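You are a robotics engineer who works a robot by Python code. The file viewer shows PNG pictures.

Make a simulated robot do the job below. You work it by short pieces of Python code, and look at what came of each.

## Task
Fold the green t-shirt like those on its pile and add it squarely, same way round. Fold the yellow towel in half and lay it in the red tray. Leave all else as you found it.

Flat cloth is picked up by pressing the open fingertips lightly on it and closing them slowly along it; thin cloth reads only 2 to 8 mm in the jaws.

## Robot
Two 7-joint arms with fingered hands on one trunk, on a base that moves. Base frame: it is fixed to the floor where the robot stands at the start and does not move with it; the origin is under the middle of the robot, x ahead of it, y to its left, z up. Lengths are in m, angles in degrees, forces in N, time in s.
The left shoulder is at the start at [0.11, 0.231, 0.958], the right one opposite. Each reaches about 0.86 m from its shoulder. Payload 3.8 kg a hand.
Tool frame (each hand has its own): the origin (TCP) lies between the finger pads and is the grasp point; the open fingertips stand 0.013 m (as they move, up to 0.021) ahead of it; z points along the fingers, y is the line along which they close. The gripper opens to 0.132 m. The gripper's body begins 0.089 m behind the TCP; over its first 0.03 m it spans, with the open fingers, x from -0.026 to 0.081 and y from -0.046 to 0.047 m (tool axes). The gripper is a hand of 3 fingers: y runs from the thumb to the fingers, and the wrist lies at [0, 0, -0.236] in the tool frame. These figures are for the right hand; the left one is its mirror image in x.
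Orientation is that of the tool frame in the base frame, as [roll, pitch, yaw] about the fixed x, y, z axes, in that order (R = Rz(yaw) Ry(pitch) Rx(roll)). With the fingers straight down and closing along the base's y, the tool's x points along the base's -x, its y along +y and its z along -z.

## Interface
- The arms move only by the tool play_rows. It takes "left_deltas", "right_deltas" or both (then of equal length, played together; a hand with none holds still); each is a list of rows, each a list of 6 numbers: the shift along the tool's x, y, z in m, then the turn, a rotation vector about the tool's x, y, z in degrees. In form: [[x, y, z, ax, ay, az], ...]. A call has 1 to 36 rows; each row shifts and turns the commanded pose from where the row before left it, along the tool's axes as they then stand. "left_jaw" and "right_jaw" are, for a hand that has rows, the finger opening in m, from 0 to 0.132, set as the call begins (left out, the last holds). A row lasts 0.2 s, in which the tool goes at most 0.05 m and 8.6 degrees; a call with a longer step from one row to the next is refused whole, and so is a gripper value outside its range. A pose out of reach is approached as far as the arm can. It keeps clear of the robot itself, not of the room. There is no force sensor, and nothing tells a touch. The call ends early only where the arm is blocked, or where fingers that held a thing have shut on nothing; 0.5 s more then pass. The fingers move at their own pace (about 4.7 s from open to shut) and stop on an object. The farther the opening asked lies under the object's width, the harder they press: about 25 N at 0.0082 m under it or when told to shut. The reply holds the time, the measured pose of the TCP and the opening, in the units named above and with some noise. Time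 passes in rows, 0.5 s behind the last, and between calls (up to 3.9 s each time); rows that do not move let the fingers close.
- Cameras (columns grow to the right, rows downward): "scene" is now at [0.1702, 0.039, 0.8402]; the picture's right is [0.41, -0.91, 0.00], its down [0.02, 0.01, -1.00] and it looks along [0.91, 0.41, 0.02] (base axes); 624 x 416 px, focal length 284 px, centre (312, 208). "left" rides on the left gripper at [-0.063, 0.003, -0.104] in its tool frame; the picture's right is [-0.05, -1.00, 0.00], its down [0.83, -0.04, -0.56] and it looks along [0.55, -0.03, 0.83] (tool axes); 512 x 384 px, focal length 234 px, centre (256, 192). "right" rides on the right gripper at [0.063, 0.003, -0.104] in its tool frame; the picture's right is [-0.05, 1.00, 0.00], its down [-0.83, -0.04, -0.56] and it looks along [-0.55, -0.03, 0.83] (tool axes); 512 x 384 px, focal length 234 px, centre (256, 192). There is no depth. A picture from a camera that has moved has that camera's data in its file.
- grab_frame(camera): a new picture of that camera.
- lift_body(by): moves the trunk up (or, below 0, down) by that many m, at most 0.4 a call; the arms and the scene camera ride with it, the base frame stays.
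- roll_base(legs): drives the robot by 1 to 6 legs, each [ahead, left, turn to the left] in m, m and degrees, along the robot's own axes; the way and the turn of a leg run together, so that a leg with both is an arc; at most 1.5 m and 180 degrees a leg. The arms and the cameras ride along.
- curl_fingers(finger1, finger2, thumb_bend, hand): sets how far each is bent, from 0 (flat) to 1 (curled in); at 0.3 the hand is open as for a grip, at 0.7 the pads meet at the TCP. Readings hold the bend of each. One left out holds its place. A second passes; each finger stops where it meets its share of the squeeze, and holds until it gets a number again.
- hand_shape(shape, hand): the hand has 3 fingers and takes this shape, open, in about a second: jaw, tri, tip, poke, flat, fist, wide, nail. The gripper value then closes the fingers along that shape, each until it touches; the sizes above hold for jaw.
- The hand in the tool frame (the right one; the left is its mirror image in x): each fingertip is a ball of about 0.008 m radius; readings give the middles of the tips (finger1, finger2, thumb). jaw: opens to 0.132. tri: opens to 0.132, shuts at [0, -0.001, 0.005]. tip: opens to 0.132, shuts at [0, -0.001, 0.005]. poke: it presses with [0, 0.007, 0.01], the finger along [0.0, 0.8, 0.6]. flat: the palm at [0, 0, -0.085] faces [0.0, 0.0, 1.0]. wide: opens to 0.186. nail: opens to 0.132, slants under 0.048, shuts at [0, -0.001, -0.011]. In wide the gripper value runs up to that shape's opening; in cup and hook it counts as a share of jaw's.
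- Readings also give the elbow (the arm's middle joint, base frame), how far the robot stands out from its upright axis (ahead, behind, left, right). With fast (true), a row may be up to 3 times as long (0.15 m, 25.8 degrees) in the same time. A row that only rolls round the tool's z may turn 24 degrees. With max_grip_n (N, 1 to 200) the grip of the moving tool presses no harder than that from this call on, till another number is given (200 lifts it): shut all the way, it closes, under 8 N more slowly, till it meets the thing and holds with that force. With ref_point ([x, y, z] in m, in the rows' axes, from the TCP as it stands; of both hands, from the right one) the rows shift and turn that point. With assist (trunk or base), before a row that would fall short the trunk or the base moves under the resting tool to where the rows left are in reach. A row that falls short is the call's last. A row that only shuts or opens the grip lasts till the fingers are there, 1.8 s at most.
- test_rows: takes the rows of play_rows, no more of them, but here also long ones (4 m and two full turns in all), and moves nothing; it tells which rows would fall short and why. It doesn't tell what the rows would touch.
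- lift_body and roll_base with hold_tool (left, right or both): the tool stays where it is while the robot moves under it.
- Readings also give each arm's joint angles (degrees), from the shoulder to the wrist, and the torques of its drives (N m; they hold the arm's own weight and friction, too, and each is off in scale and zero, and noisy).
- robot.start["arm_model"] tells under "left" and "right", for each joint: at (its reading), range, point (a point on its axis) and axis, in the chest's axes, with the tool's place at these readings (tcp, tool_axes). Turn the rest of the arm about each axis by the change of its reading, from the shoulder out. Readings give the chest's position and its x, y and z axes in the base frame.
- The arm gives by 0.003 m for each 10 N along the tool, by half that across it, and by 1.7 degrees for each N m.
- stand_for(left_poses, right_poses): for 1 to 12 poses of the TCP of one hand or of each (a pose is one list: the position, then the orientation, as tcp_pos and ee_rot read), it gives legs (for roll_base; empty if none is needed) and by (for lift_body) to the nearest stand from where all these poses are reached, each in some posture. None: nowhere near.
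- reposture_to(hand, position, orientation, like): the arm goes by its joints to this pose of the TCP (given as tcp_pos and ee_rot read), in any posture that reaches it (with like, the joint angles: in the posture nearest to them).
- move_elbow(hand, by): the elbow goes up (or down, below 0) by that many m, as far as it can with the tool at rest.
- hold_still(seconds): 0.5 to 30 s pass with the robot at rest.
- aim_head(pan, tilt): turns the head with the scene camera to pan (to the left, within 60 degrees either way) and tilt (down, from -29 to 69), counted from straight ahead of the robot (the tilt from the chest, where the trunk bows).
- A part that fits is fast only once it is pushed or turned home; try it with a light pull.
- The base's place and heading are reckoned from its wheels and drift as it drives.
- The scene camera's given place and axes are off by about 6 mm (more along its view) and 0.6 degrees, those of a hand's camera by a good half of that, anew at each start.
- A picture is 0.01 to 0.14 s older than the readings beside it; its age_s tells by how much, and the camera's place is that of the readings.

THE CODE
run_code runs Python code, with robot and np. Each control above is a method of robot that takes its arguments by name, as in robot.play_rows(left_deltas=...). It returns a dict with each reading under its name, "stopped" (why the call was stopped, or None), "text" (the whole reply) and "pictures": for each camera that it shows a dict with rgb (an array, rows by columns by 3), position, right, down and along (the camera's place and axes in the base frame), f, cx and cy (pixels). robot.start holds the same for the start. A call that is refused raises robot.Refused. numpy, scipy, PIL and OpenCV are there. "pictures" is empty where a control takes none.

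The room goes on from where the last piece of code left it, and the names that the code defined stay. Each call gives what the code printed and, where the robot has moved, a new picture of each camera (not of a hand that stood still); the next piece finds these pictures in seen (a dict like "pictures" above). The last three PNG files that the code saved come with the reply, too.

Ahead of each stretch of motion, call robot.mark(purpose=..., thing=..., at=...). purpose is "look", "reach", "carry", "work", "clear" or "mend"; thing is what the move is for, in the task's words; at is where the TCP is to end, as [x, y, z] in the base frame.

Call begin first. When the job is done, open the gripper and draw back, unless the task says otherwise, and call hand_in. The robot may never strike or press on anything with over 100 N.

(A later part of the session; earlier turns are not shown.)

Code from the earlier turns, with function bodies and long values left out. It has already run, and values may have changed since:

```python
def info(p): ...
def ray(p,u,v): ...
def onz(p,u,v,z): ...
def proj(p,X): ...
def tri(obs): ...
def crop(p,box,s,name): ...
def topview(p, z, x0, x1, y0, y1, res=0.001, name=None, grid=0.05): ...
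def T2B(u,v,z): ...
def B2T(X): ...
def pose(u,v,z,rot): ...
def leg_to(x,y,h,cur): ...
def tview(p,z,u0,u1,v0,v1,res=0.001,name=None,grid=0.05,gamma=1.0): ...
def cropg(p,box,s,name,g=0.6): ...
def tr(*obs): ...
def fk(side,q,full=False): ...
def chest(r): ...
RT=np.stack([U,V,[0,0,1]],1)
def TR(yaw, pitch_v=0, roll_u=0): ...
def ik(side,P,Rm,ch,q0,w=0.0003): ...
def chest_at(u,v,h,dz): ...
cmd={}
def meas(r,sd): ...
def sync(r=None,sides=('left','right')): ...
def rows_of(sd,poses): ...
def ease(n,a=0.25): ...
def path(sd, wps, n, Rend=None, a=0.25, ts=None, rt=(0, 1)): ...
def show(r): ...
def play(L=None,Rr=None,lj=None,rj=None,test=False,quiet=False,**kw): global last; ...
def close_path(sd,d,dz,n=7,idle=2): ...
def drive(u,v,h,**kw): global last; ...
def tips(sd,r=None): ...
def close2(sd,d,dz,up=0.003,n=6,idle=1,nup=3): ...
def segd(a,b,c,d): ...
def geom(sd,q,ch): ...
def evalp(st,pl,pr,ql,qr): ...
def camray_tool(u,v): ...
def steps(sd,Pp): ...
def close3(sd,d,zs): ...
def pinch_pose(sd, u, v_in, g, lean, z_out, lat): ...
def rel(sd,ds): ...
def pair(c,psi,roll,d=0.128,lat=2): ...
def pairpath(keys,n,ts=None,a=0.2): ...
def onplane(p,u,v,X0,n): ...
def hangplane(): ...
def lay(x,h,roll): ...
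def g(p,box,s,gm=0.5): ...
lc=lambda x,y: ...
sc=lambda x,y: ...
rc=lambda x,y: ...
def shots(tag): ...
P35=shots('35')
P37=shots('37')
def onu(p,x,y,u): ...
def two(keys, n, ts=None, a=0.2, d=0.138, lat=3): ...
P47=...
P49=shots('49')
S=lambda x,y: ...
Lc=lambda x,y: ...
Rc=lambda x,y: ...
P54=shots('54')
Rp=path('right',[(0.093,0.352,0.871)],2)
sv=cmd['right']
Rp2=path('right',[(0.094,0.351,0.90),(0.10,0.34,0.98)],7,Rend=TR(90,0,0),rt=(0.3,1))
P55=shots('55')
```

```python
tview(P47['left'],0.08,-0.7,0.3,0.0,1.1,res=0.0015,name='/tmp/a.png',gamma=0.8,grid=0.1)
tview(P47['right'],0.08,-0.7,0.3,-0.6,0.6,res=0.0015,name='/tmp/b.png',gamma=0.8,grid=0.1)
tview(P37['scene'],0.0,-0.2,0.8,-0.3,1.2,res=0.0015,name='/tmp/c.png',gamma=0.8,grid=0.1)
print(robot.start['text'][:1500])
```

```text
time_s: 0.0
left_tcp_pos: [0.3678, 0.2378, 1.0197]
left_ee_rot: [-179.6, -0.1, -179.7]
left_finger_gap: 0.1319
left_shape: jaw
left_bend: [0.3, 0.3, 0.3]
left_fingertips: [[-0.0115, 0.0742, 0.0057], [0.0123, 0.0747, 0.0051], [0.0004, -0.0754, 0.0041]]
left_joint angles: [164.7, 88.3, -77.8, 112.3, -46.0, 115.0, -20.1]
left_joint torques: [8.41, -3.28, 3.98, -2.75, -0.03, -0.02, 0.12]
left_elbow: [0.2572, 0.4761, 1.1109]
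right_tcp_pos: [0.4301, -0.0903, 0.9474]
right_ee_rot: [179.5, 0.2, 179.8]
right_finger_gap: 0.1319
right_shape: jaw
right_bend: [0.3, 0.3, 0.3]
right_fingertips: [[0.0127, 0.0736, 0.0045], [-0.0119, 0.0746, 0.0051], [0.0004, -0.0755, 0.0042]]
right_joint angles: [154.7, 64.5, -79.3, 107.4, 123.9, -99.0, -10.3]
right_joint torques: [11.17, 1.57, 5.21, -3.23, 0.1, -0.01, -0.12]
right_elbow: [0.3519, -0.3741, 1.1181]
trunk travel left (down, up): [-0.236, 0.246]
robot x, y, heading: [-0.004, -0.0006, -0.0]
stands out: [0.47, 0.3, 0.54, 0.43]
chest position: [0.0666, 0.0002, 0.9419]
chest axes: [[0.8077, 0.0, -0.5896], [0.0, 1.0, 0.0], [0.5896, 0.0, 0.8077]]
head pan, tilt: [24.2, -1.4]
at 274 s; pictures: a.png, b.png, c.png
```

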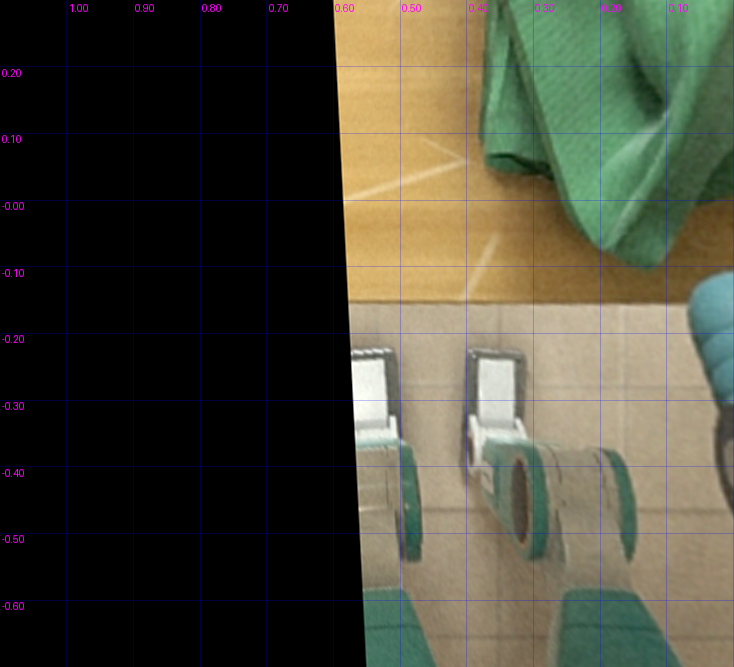

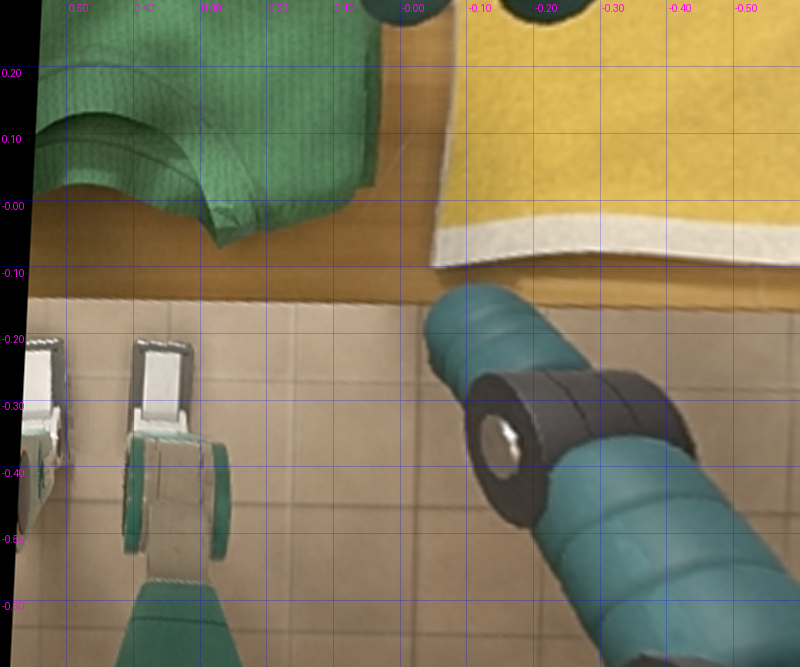

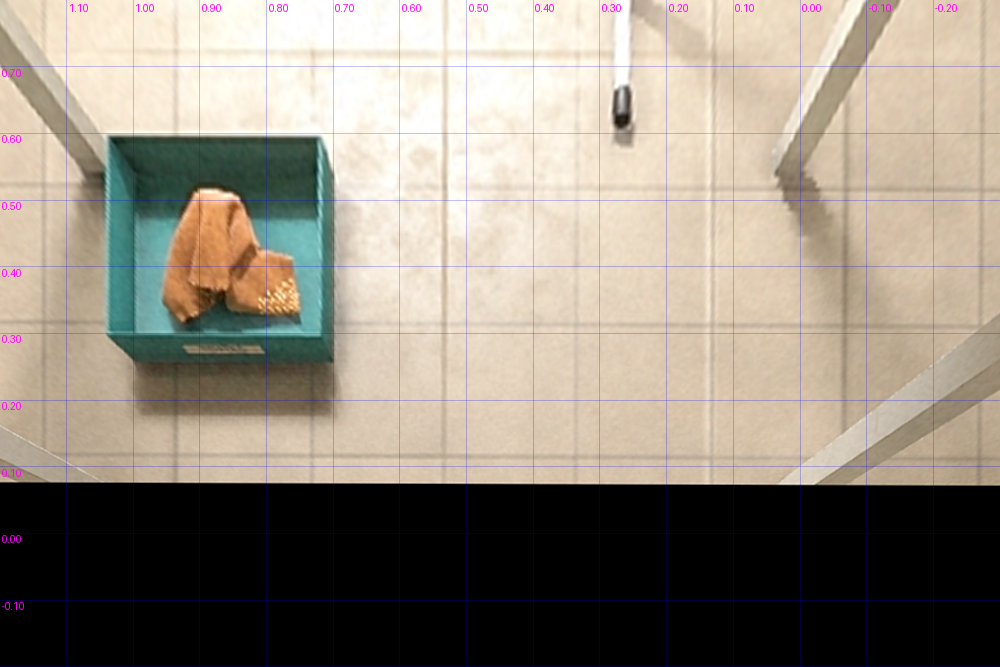

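```python
tview(P49['right'],0.0,-1.2,1.0,-2.2,0.5,res=0.003,name='/tmp/a.png',gamma=0.8,grid=0.2)
tview(P37['right'],0.0,-1.2,1.0,-2.2,0.5,res=0.003,name='/tmp/b.png',gamma=0.8,grid=0.2)
print(B2T(np.array([0,0,0])))
```

```text
[-0.5218 -0.1434  0.    ]
at 274 s; pictures: a.png, b.png
```

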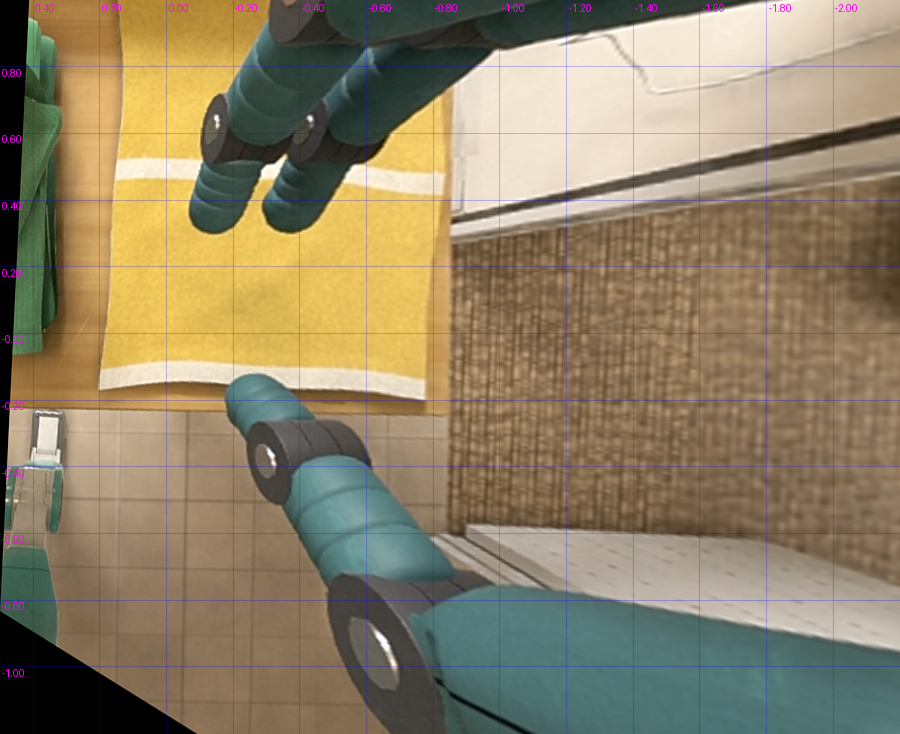

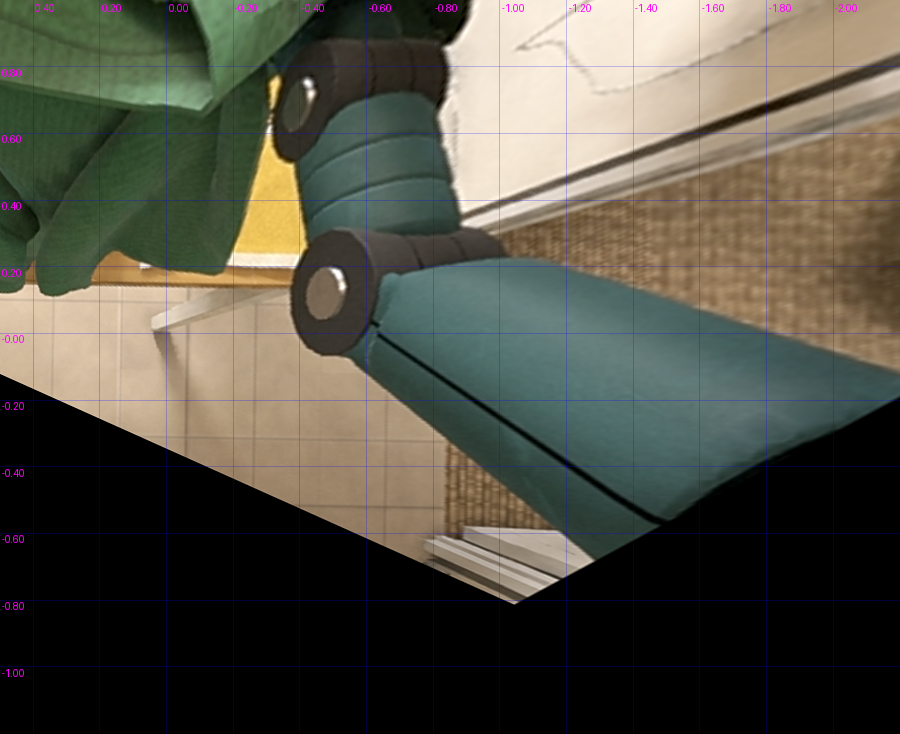

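```python
robot.mark(purpose='reach',thing='yellow towel',at=list(map(float,T2B(0.25,0.18,0.98))))
r=drive(-0.195,0.20,0)
for sd in ['left','right']: print(sd,B2T(cmd[sd][0]))
P56=shots('56')
tview(P56['right'],0.804,-0.02,0.62,-0.08,0.44,res=0.0007,name='/tmp/b.png',gamma=1.0)
tview(P56['scene'],0.804,-0.02,0.62,-0.08,0.44,res=0.0007,name='/tmp/a.png',gamma=1.0)
tview(P56['left'],0.804,-0.02,0.62,-0.08,0.44,res=0.0007,name='/tmp/c.png',gamma=1.0)
```

```text
drive [ 0.146 -0.253  0.47 ] -> [-0.2079  0.2222] 0.030146136540045276 stopped in leg 1: the robot was blocked (the scanner: something stands in the base's way); the commanded pose is now the measured one
left [0.2524 0.2929 0.9795]
right [0.234  0.1132 0.9791]
at 281 s; pictures: scene, right, left, b.png, a.png, c.png
```

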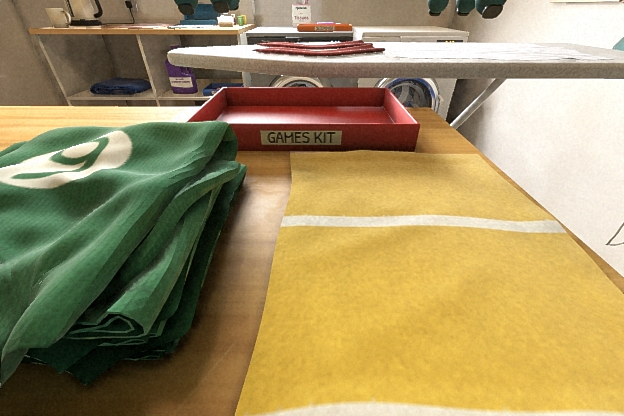

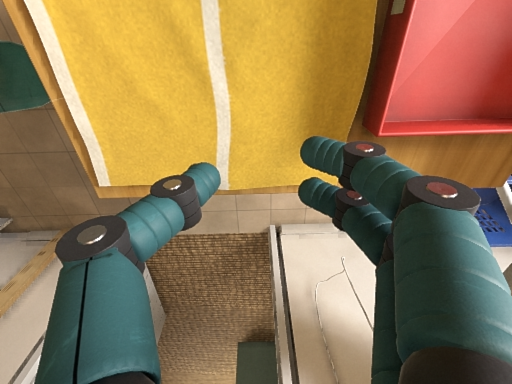

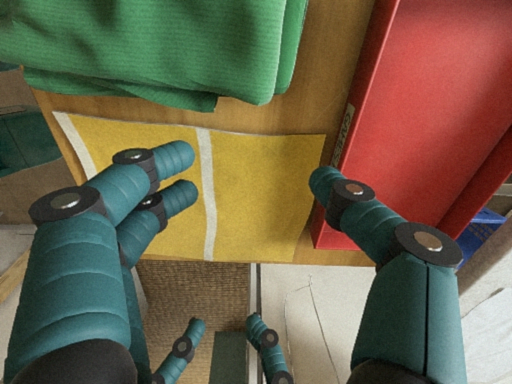

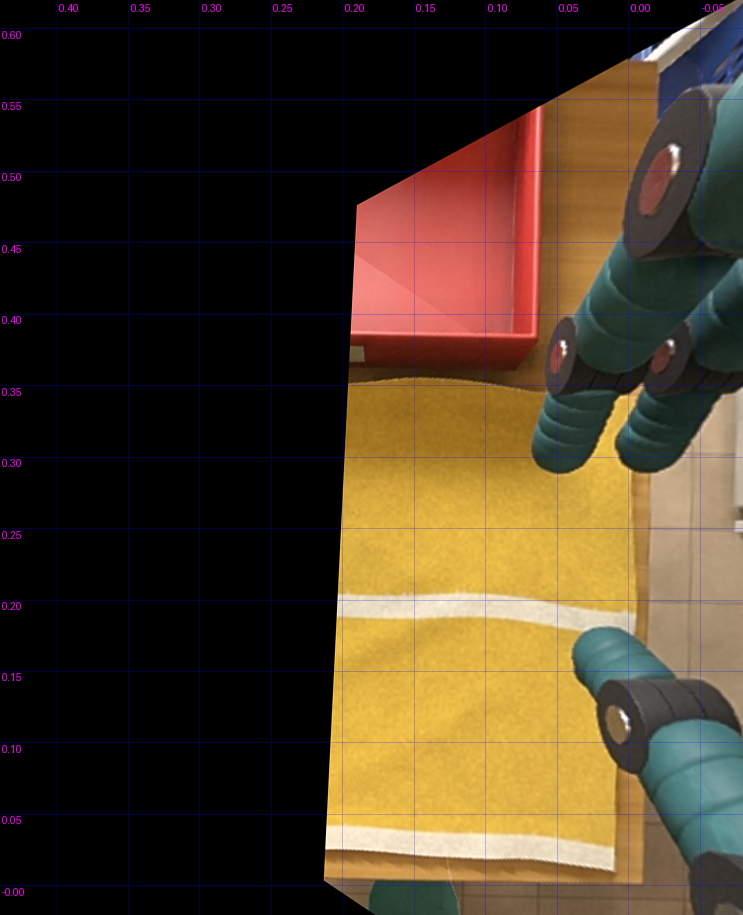

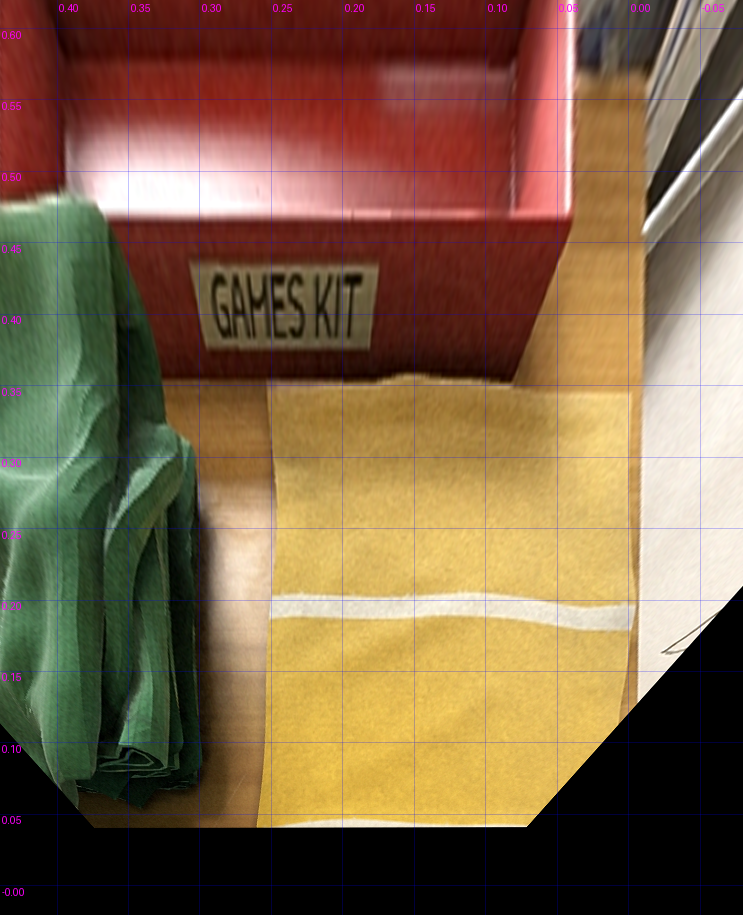

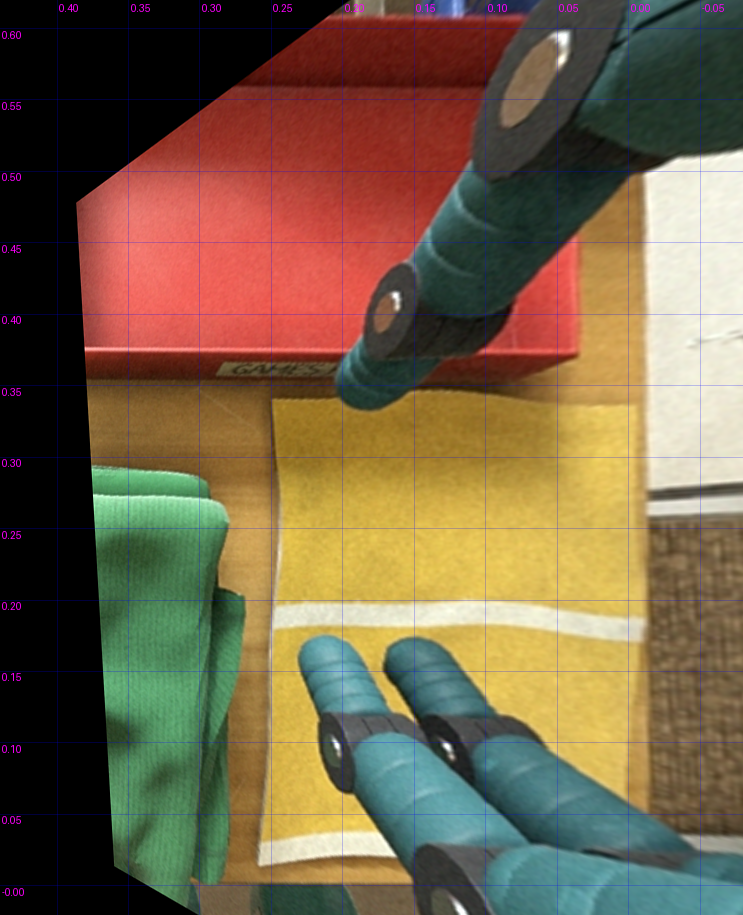

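```python
robot.mark(purpose='reach',thing='yellow towel: its middle line',at=list(map(float,T2B(0.183,0.122,0.82))))
Lp=path('left',[(0.205,0.228,0.91),(0.185,0.207,0.855),(0.184,0.207,0.8235)],12,Rend=TR(-90,1.1,0))
Rp=path('right',[(0.198,0.056,0.91),(0.182,0.038,0.855),(0.181,0.038,0.8235)],12,Rend=TR(90,-1.1,0))
r=play(Lp,Rp,test=True)
if 'every row' in r['text']:
    r=play(Lp,Rp,lj=0.036,rj=0.036)
    print(tips('left'),tips('right'))
    P57=shots('57')
    tview(P57['right'],0.805,0.10,0.27,-0.03,0.13,res=0.0003,name='/tmp/b.png',gamma=1.0,grid=0.02)
    tview(P57['left'],0.805,0.10,0.27,0.13,0.29,res=0.0003,name='/tmp/c.png',gamma=1.0,grid=0.02)
```

```text
every row is in reach
left fingertips at the last pose, as now bent (base frame): [[0.72, 0.243, 0.819], [0.716, 0.219, 0.819], [0.794, 0.218, 0.819]]
right fingertips at the last pose, as now bent (base frame): [[0.753, 0.066, 0.819], [0.749, 0.042, 0.819], [0.695, 0.064, 0.819]]
t 283.4 stopped None base [0.3717, 0.3066, -9.8] chest [0.399, 0.3027, 1.1174]
left T [0.1845 0.2072 0.8235] err mm [0.5 0.2 0. ] rot err [ 0.  -0.2  0.1] gap 0.0358 tips [[-0.0119, 0.0257, 0.006], [0.0114, 0.026, 0.0056], [0.0003, -0.0271, 0.0029]] 
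   q [112.8, 35.6, -91.6, 107.7, -89.1, 72.5, 95.5] tq [15.47, 4.21, 6.23, 0.34, 0.01, -0.03, 0.09]
right T [0.1803 0.0378 0.8232] err mm [-0.7 -0.2 -0.3] rot err [-0.1  0.2  0.1] gap 0.0354 tips [[0.012, 0.0263, 0.0053], [-0.0115, 0.0264, 0.0057], [0.0001, -0.0269, 0.0036]] 
   q [98.5, 71.8, -85.7, 128.8, 82.8, -74.1, 80.0] tq [10.22, 4.77, 5.38, 0.27, 0.03, 0.04, -0.07]
[[0.1587 0.2191 0.8179]
 [0.1585 0.1958 0.8183]
 [0.2116 0.207  0.8202]] [[0.2066 0.0499 0.8183]
 [0.2068 0.0264 0.8179]
 [0.1534 0.0379 0.8192]]
at 283 s; pictures: scene, right, left, b.png, c.png
```

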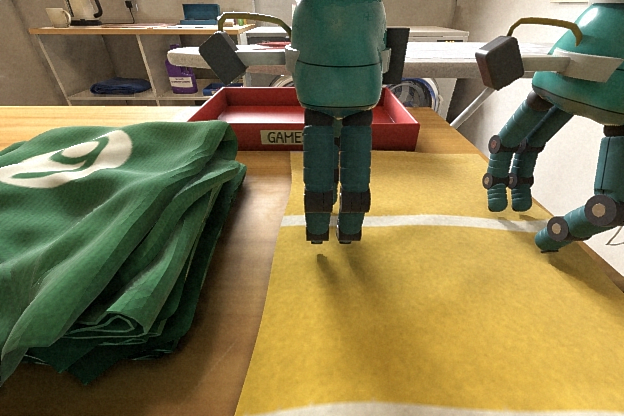

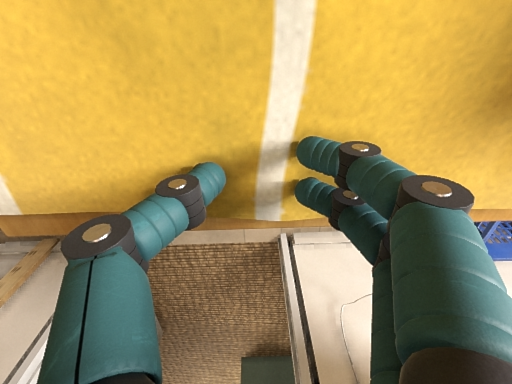

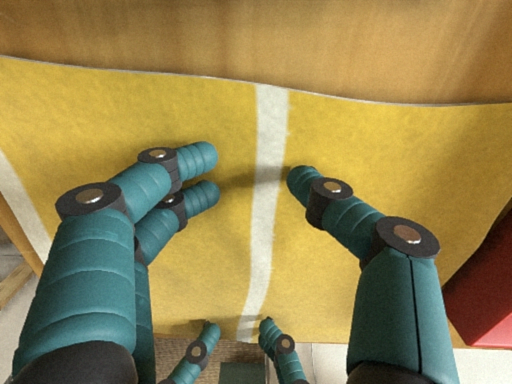

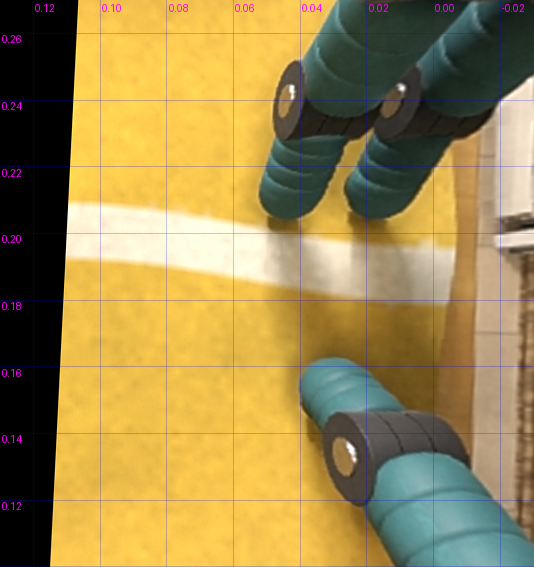

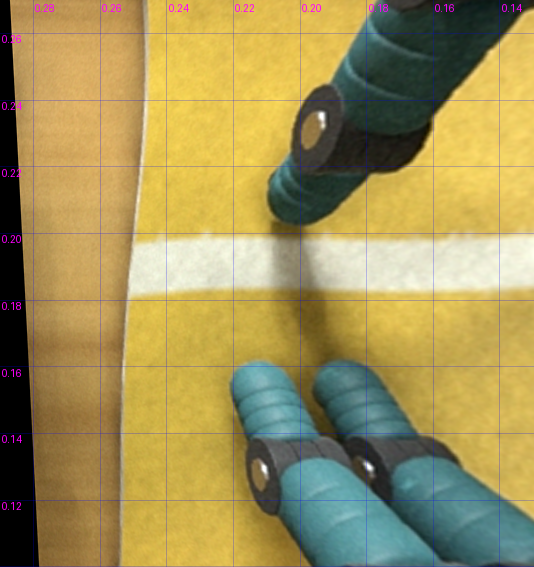

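```python
r=play(rel('left',[(0,0,-0.003),(0,0,-0.0055)]),rel('right',[(0,0,-0.003),(0,0,-0.005)]))
print(tips('left'),tips('right'))
```

```text
t 284.2 stopped None base [0.3716, 0.3066, -9.8] chest [0.3987, 0.3027, 1.1175]
left T [0.1844 0.207  0.8187] err mm [0.4 0.  0.7] rot err [ 0.  -0.2  0.1] gap 0.0358 tips [[-0.0119, 0.0257, 0.006], [0.0114, 0.026, 0.0056], [0.0003, -0.0271, 0.0029]] 
   q [112.3, 35.4, -91.9, 107.4, -89.7, 72.2, 95.5] tq [14.78, 3.58, 5.98, 0.09, 0.02, -0.01, 0.07]
right T [0.1804 0.038  0.8193] err mm [-0.6 -0.   0.8] rot err [-0.1  0.1  0.1] gap 0.0358 tips [[0.012, 0.0263, 0.0053], [-0.0115, 0.0264, 0.0057], [0.0001, -0.0269, 0.0036]] 
   q [98.0, 71.5, -85.9, 128.7, 82.1, -73.8, 80.2] tq [9.5, 4.51, 4.53, 0.22, 0.2, 0.18, -0.09]
[[0.1585 0.2189 0.8131]
 [0.1583 0.1956 0.8135]
 [0.2114 0.2068 0.8154]] [[0.2067 0.05   0.8144]
 [0.2069 0.0265 0.8141]
 [0.1535 0.038  0.8152]]
at 284 s; pictures: scene, right, left
```

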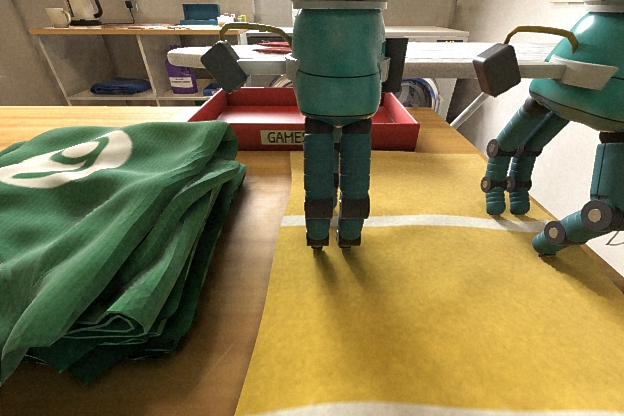

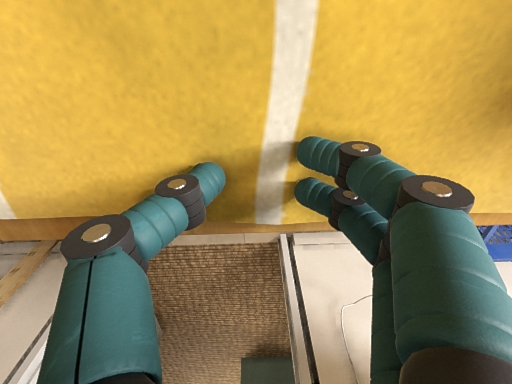

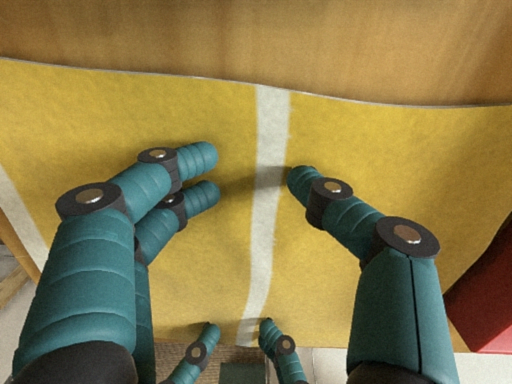

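```python
r=play(rel('left',[(0,0,-0.0008)]),rel('right',[(0,0,-0.0005)]))
P58=shots('58')
cropg(P58['scene'],(280,190,390,280),8,'/tmp/a.png',0.8)
cropg(P58['scene'],(470,180,600,280),8,'/tmp/b.png',0.8)
```

```text
t 284.6 stopped None base [0.3717, 0.3066, -9.8] chest [0.3988, 0.3027, 1.1174]
left T [0.1843 0.2071 0.8179] err mm [0.3 0.1 0.7] rot err [ 0.  -0.2  0.1] gap 0.0358 tips [[-0.0119, 0.0257, 0.006], [0.0114, 0.026, 0.0056], [0.0003, -0.0271, 0.0029]] 
   q [112.3, 35.3, -91.9, 107.4, -89.7, 72.1, 95.5] tq [14.89, 3.42, 5.72, -0.06, 0.06, -0.03, 0.07]
right T [0.1805 0.038  0.8193] err mm [-0.5 -0.   1.3] rot err [-0.1  0.1  0.1] gap 0.0363 tips [[0.012, 0.0263, 0.0053], [-0.0115, 0.0264, 0.0057], [0.0001, -0.0269, 0.0036]] 
   q [98.0, 71.5, -85.9, 128.7, 82.1, -73.8, 80.2] tq [9.43, 4.7, 4.33, 0.42, 0.17, 0.15, -0.1]
at 285 s; pictures: scene, a.png, b.png
```

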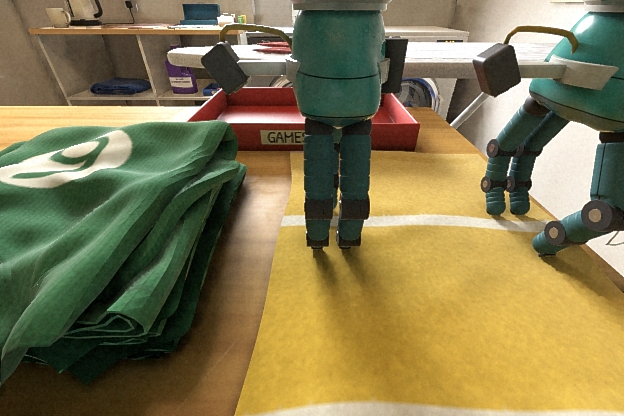

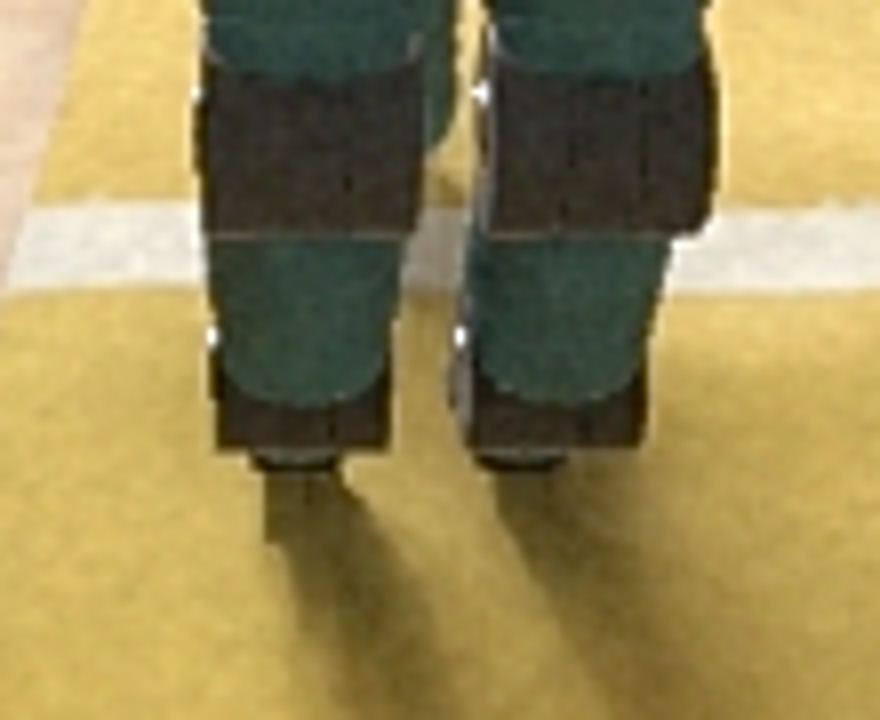

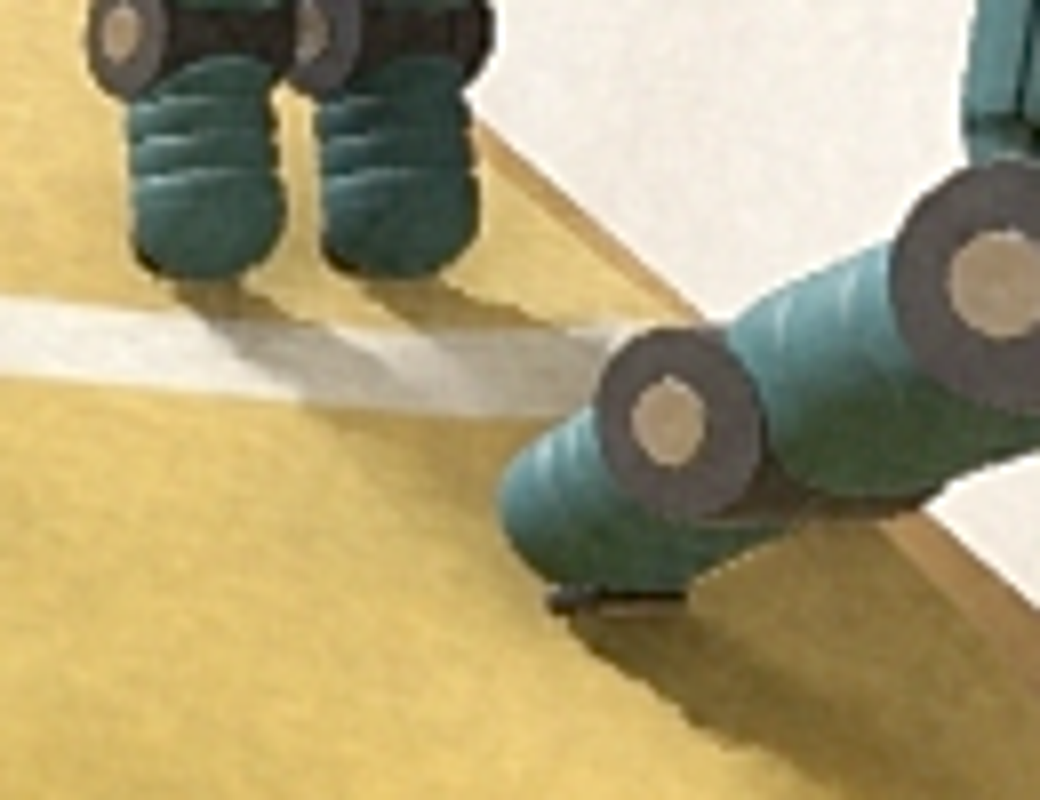

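```python
r=play(rel('left',[(0,0,-0.0009)]),None)
```

```text
t 285.3 stopped None base [0.3717, 0.3066, -9.8] chest [0.3988, 0.3027, 1.1174]
left T [0.1842 0.2071 0.8174] err mm [0.2 0.1 1.1] rot err [ 0.  -0.2  0.1] gap 0.0363 tips [[-0.0119, 0.0257, 0.006], [0.0114, 0.026, 0.0056], [0.0003, -0.0271, 0.0029]] 
   q [112.2, 35.3, -92.0, 107.4, -89.7, 72.1, 95.5] tq [13.94, 3.04, 5.11, 0.17, -0.02, -0.08, 0.1]
right T [0.1804 0.038  0.8193] err mm [-0.6 -0.   1.3] rot err [-0.1  0.1  0.1] gap 0.0365 tips [[0.012, 0.0263, 0.0053], [-0.0115, 0.0264, 0.0057], [0.0001, -0.0269, 0.0036]] 
   q [98.0, 71.5, -85.9, 128.7, 82.1, -73.8, 80.2] tq [9.53, 4.63, 4.72, 0.39, 0.16, 0.19, -0.1]
at 285 s; pictures: scene
```

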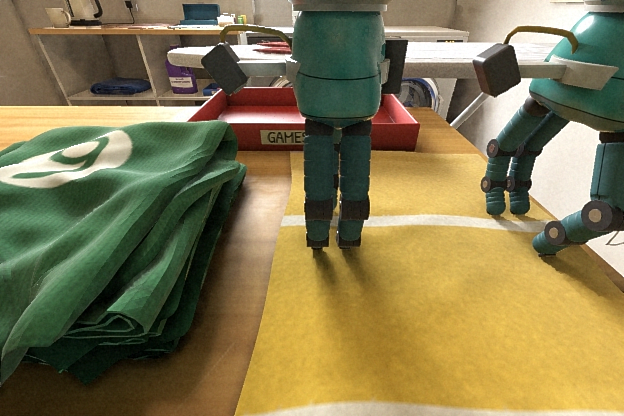

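```python
robot.mark(purpose='work',thing='yellow towel: pinch up its middle line',at=list(map(float,T2B(0.183,0.122,0.82))))
zs=[0,0,0,0.0003,0.0006,0.001,0.0015,0.002]
r=play(rel('left',[(0,0,z) for z in zs]),rel('right',[(0,0,z) for z in zs]),lj=0.0,rj=0.0)
P59=shots('59')
cropg(P59['scene'],(260,140,624,416),3,'/tmp/a.png',0.8)
```

```text
t 289.4 stopped None base [0.3717, 0.3066, -9.8] chest [0.3988, 0.3027, 1.1173]
left T [0.1839 0.2059 0.8194] err mm [-0.1 -1.1  1.1] rot err [-0.2 -0.1 -0.1] gap 0.0 tips [[-0.0123, 0.0085, 0.0055], [0.0119, 0.0083, 0.006], [0.0, -0.0092, 0.0041]] 
   q [112.3, 35.4, -91.7, 107.4, -89.5, 72.1, 95.3] tq [14.6, 4.82, 5.02, -0.18, -0.2, 0.68, 0.08]
right T [0.1808 0.039  0.8213] err mm [-0.2  1.   1.3] rot err [0.1 0.1 0.1] gap 0.0001 tips [[0.0119, 0.0023, 0.0054], [-0.0119, 0.0041, 0.0061], [-0.0005, -0.0142, 0.0043]] 
   q [98.2, 71.5, -85.7, 128.7, 82.4, -73.8, 80.1] tq [8.79, 5.13, 3.81, -0.26, 0.12, -0.58, -0.18]
at 289 s; pictures: scene, right, left, a.png
```

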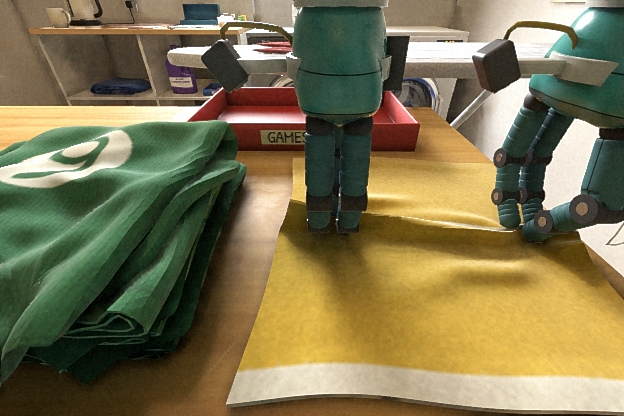

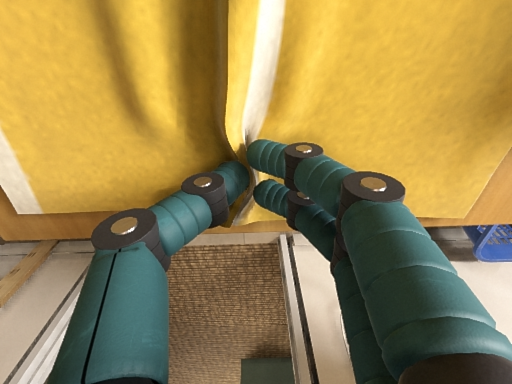

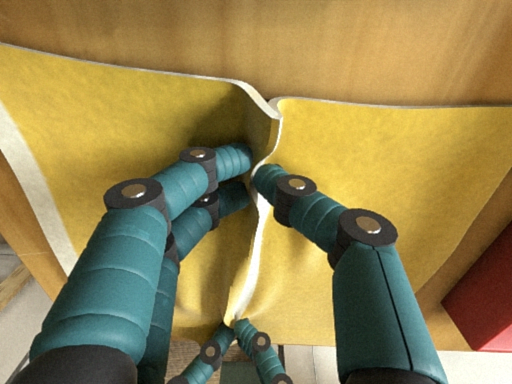

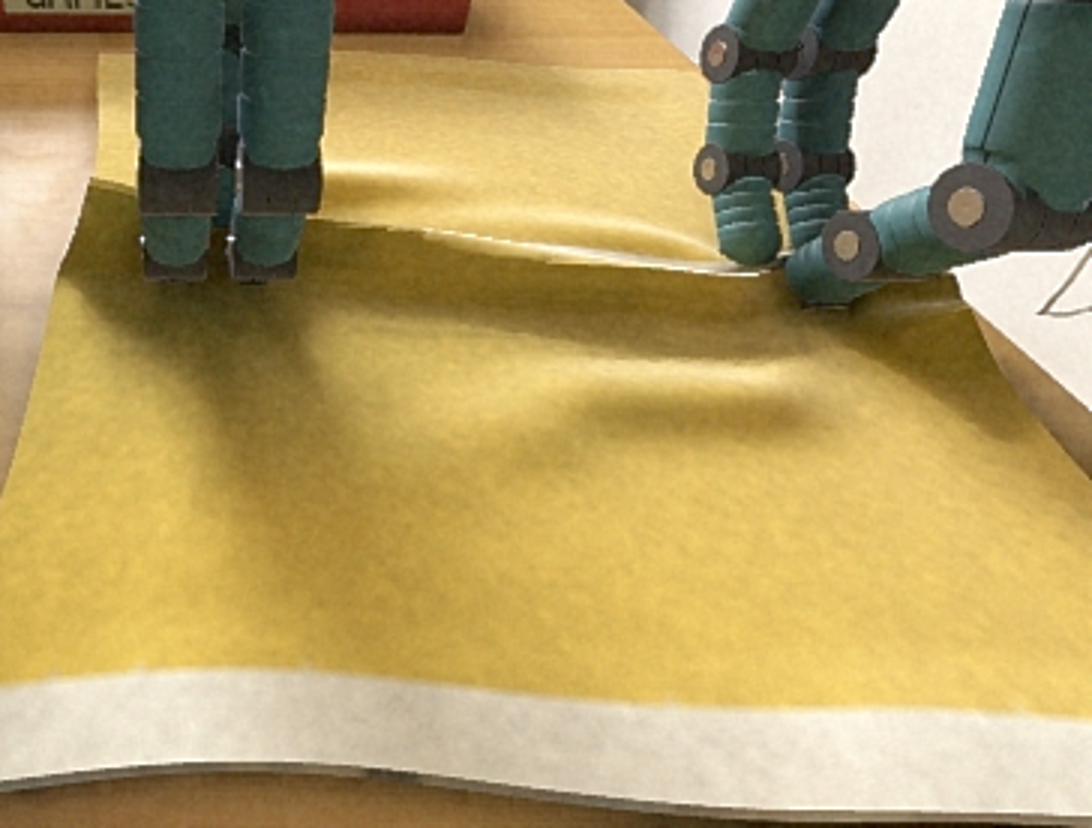

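```python
robot.mark(purpose='work',thing='yellow towel: lift it by its middle so it folds in half',at=list(map(float,T2B(0.22,0.14,1.03))))
Lp=path('left',[(0.184,0.2055,0.85),(0.184,0.205,0.93),(0.19,0.208,0.995),(0.22,0.223,1.03)],15,Rend=TR(-90,0,0))
Rp=path('right',[(0.182,0.0395,0.852),(0.184,0.040,0.93),(0.191,0.043,0.995),(0.222,0.058,1.03)],15,Rend=TR(90,0,0))
r=play(Lp,Rp,test=True)
if 'every row' in r['text']:
    r=play(Lp,Rp)
```

```text
every row is in reach
left fingertips at the last pose, as now bent (base frame): [[0.788, 0.247, 1.025], [0.784, 0.224, 1.024], [0.803, 0.233, 1.026]]
right fingertips at the last pose, as now bent (base frame): [[0.771, 0.083, 1.025], [0.769, 0.059, 1.024], [0.753, 0.074, 1.026]]
t 292.8 stopped None base [0.3717, 0.3066, -9.8] chest [0.3988, 0.3026, 1.1178]
left T [0.2204 0.2232 1.0298] err mm [ 0.4  0.2 -0.2] rot err [-0.2  0.  -0.1] gap 0.0 tips [[-0.0123, 0.0085, 0.0055], [0.0119, 0.0083, 0.006], [0.0, -0.0092, 0.0041]] 
   q [128.4, 44.5, -77.9, 99.8, -68.4, 90.4, 83.5] tq [15.18, 4.21, 5.96, -1.37, -0.08, -0.01, 0.14]
right T [0.2214 0.0584 1.0304] err mm [-0.6  0.4  0.4] rot err [0.3 0.  0.2] gap 0.0 tips [[0.0117, 0.0017, 0.0037], [-0.0124, 0.0007, 0.004], [-0.0001, -0.0037, 0.0026]] 
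   q [119.0, 71.5, -72.1, 114.2, 110.9, -94.8, 70.6] tq [11.35, 3.91, 5.89, -1.7, -0.01, 0.07, -0.06]
at 293 s; pictures: scene, right, left
```

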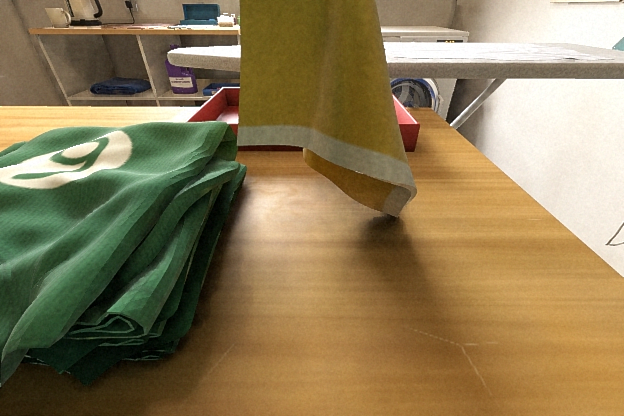

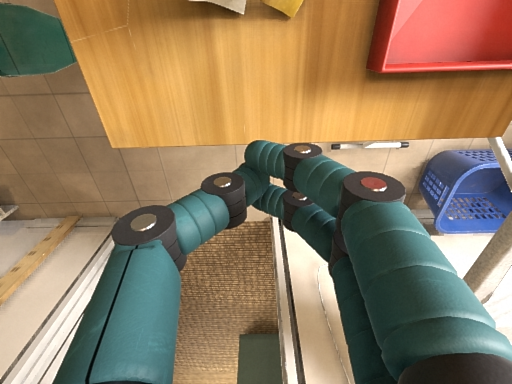

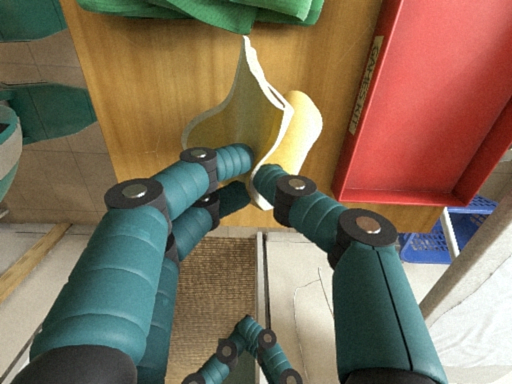

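```python
P60=shots('60')
cropg(P60['scene'],(220,0,460,250),4,'/tmp/a.png',0.6)
cropg(P60['left'],(150,10,360,240),4,'/tmp/c.png',0.8)
cropg(P60['right'],(150,0,350,60),5,'/tmp/b.png',0.8)
```

```text
at 294 s; pictures: a.png, c.png, b.png
```

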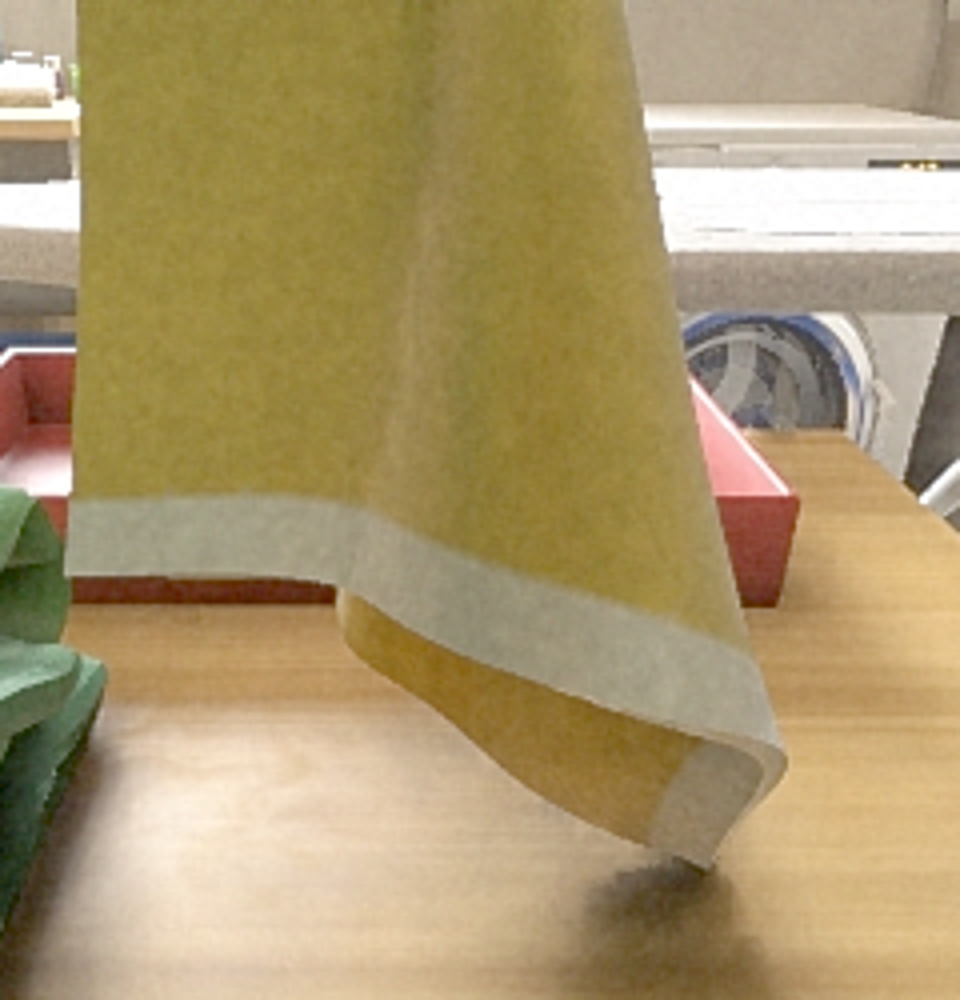

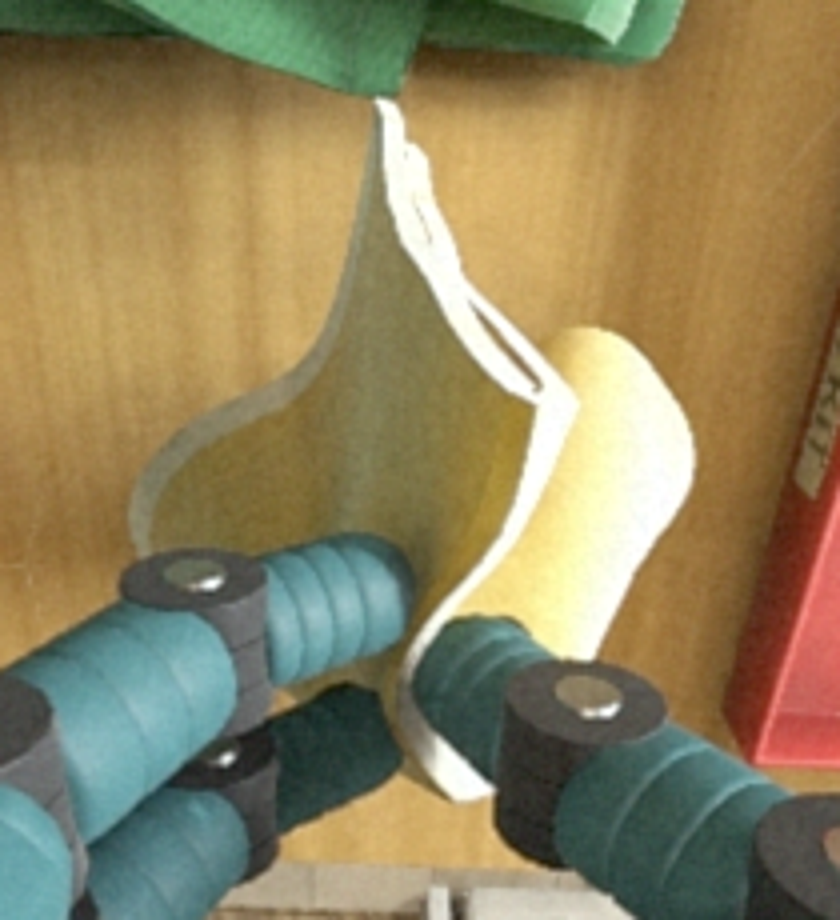

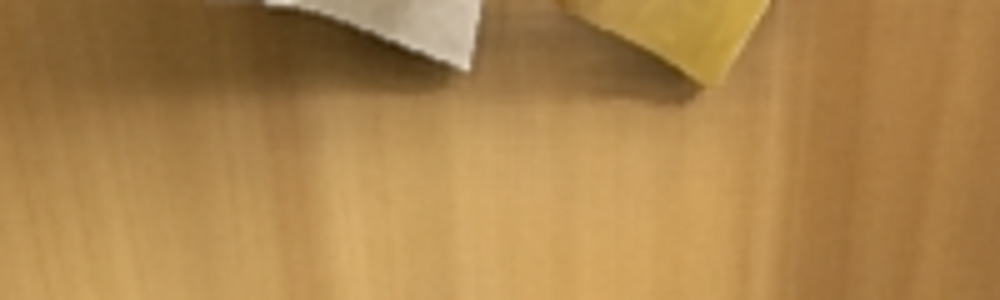

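```python
def SR(sd,phi,lam):
    ph,la=np.radians([phi,lam])
    z=np.array([np.cos(ph)*np.sin(la),np.sin(ph)*np.sin(la),-np.cos(la)])
    x=np.array([np.cos(ph)*np.cos(la),np.sin(ph)*np.cos(la),np.sin(la)])
    if sd=='left': x=-x
    y=np.cross(z,x)
    return RT@np.c_[x,y,z]
R0=TR(90,0,0); print(type(R0))
print(np.round(SR('right',90,0)-np.array(R0),3),np.round(SR('left',90,0)-np.array(TR(-90,0,0)),3))
for phi,lam,pl in [(30,80,(0.42,0.27,1.15)),(20,80,(0.42,0.25,1.15)),(40,80,(0.40,0.30,1.15)),(10,80,(0.44,0.22,1.15))]:
    Lp=path('left',[(0.27,0.235,1.10),pl],20,Rend=SR('left',phi,lam))
    d=np.array([np.cos(np.radians(phi)),np.sin(np.radians(phi)),0])
    pr=np.array(pl)-0.10*d+[0,0,-0.165]
    Rp=path('right',[(0.26,0.08,1.01),tuple(pr)],20,Rend=SR('right',phi,lam))
    print('==',phi,lam,pl,pr.round(3)); r=play(Lp,Rp,test=True)
```

```text
<class 'numpy.ndarray'>
[[-0.  0. -0.]
 [ 0.  0.  0.]
 [ 0. -0.  0.]] [[-0.  0.  0.]
 [ 0.  0. -0.]
 [ 0. -0.  0.]]
== 30 80 (0.42, 0.27, 1.15) [0.333 0.22  0.985]
every row is in reach
left fingertips at the last pose, as now bent (base frame): [[1.002, 0.257, 1.161], [0.999, 0.255, 1.137], [1.005, 0.239, 1.149]]
right fingertips at the last pose, as now bent (base frame): [[0.911, 0.211, 0.996], [0.907, 0.21, 0.972], [0.905, 0.219, 0.984]]
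== 20 80 (0.42, 0.25, 1.15) [0.326 0.216 0.985]
every row is in reach
left fingertips at the last pose, as now bent (base frame): [[1.001, 0.236, 1.161], [0.998, 0.235, 1.137], [1.001, 0.219, 1.149]]
right fingertips at the last pose, as now bent (base frame): [[0.903, 0.207, 0.996], [0.899, 0.206, 0.972], [0.898, 0.215, 0.984]]
== 40 80 (0.4, 0.3, 1.15) [0.323 0.236 0.985]
every row is in reach
left fingertips at the last pose, as now bent (base frame): [[0.986, 0.29, 1.161], [0.983, 0.288, 1.137], [0.992, 0.274, 1.15]]
right fingertips at the last pose, as now bent (base frame): [[0.904, 0.229, 0.996], [0.9, 0.227, 0.972], [0.897, 0.236, 0.984]]
== 10 80 (0.44, 0.22, 1.15) [0.342 0.203 0.985]
every row is in reach
left fingertips at the last pose, as now bent (base frame): [[1.017, 0.202, 1.161], [1.014, 0.202, 1.137], [1.014, 0.185, 1.15]]
right fingertips at the last pose, as now bent (base frame): [[0.915, 0.19, 0.996], [0.911, 0.19, 0.972], [0.912, 0.199, 0.984]]
at 294 s; pictures: scene
```

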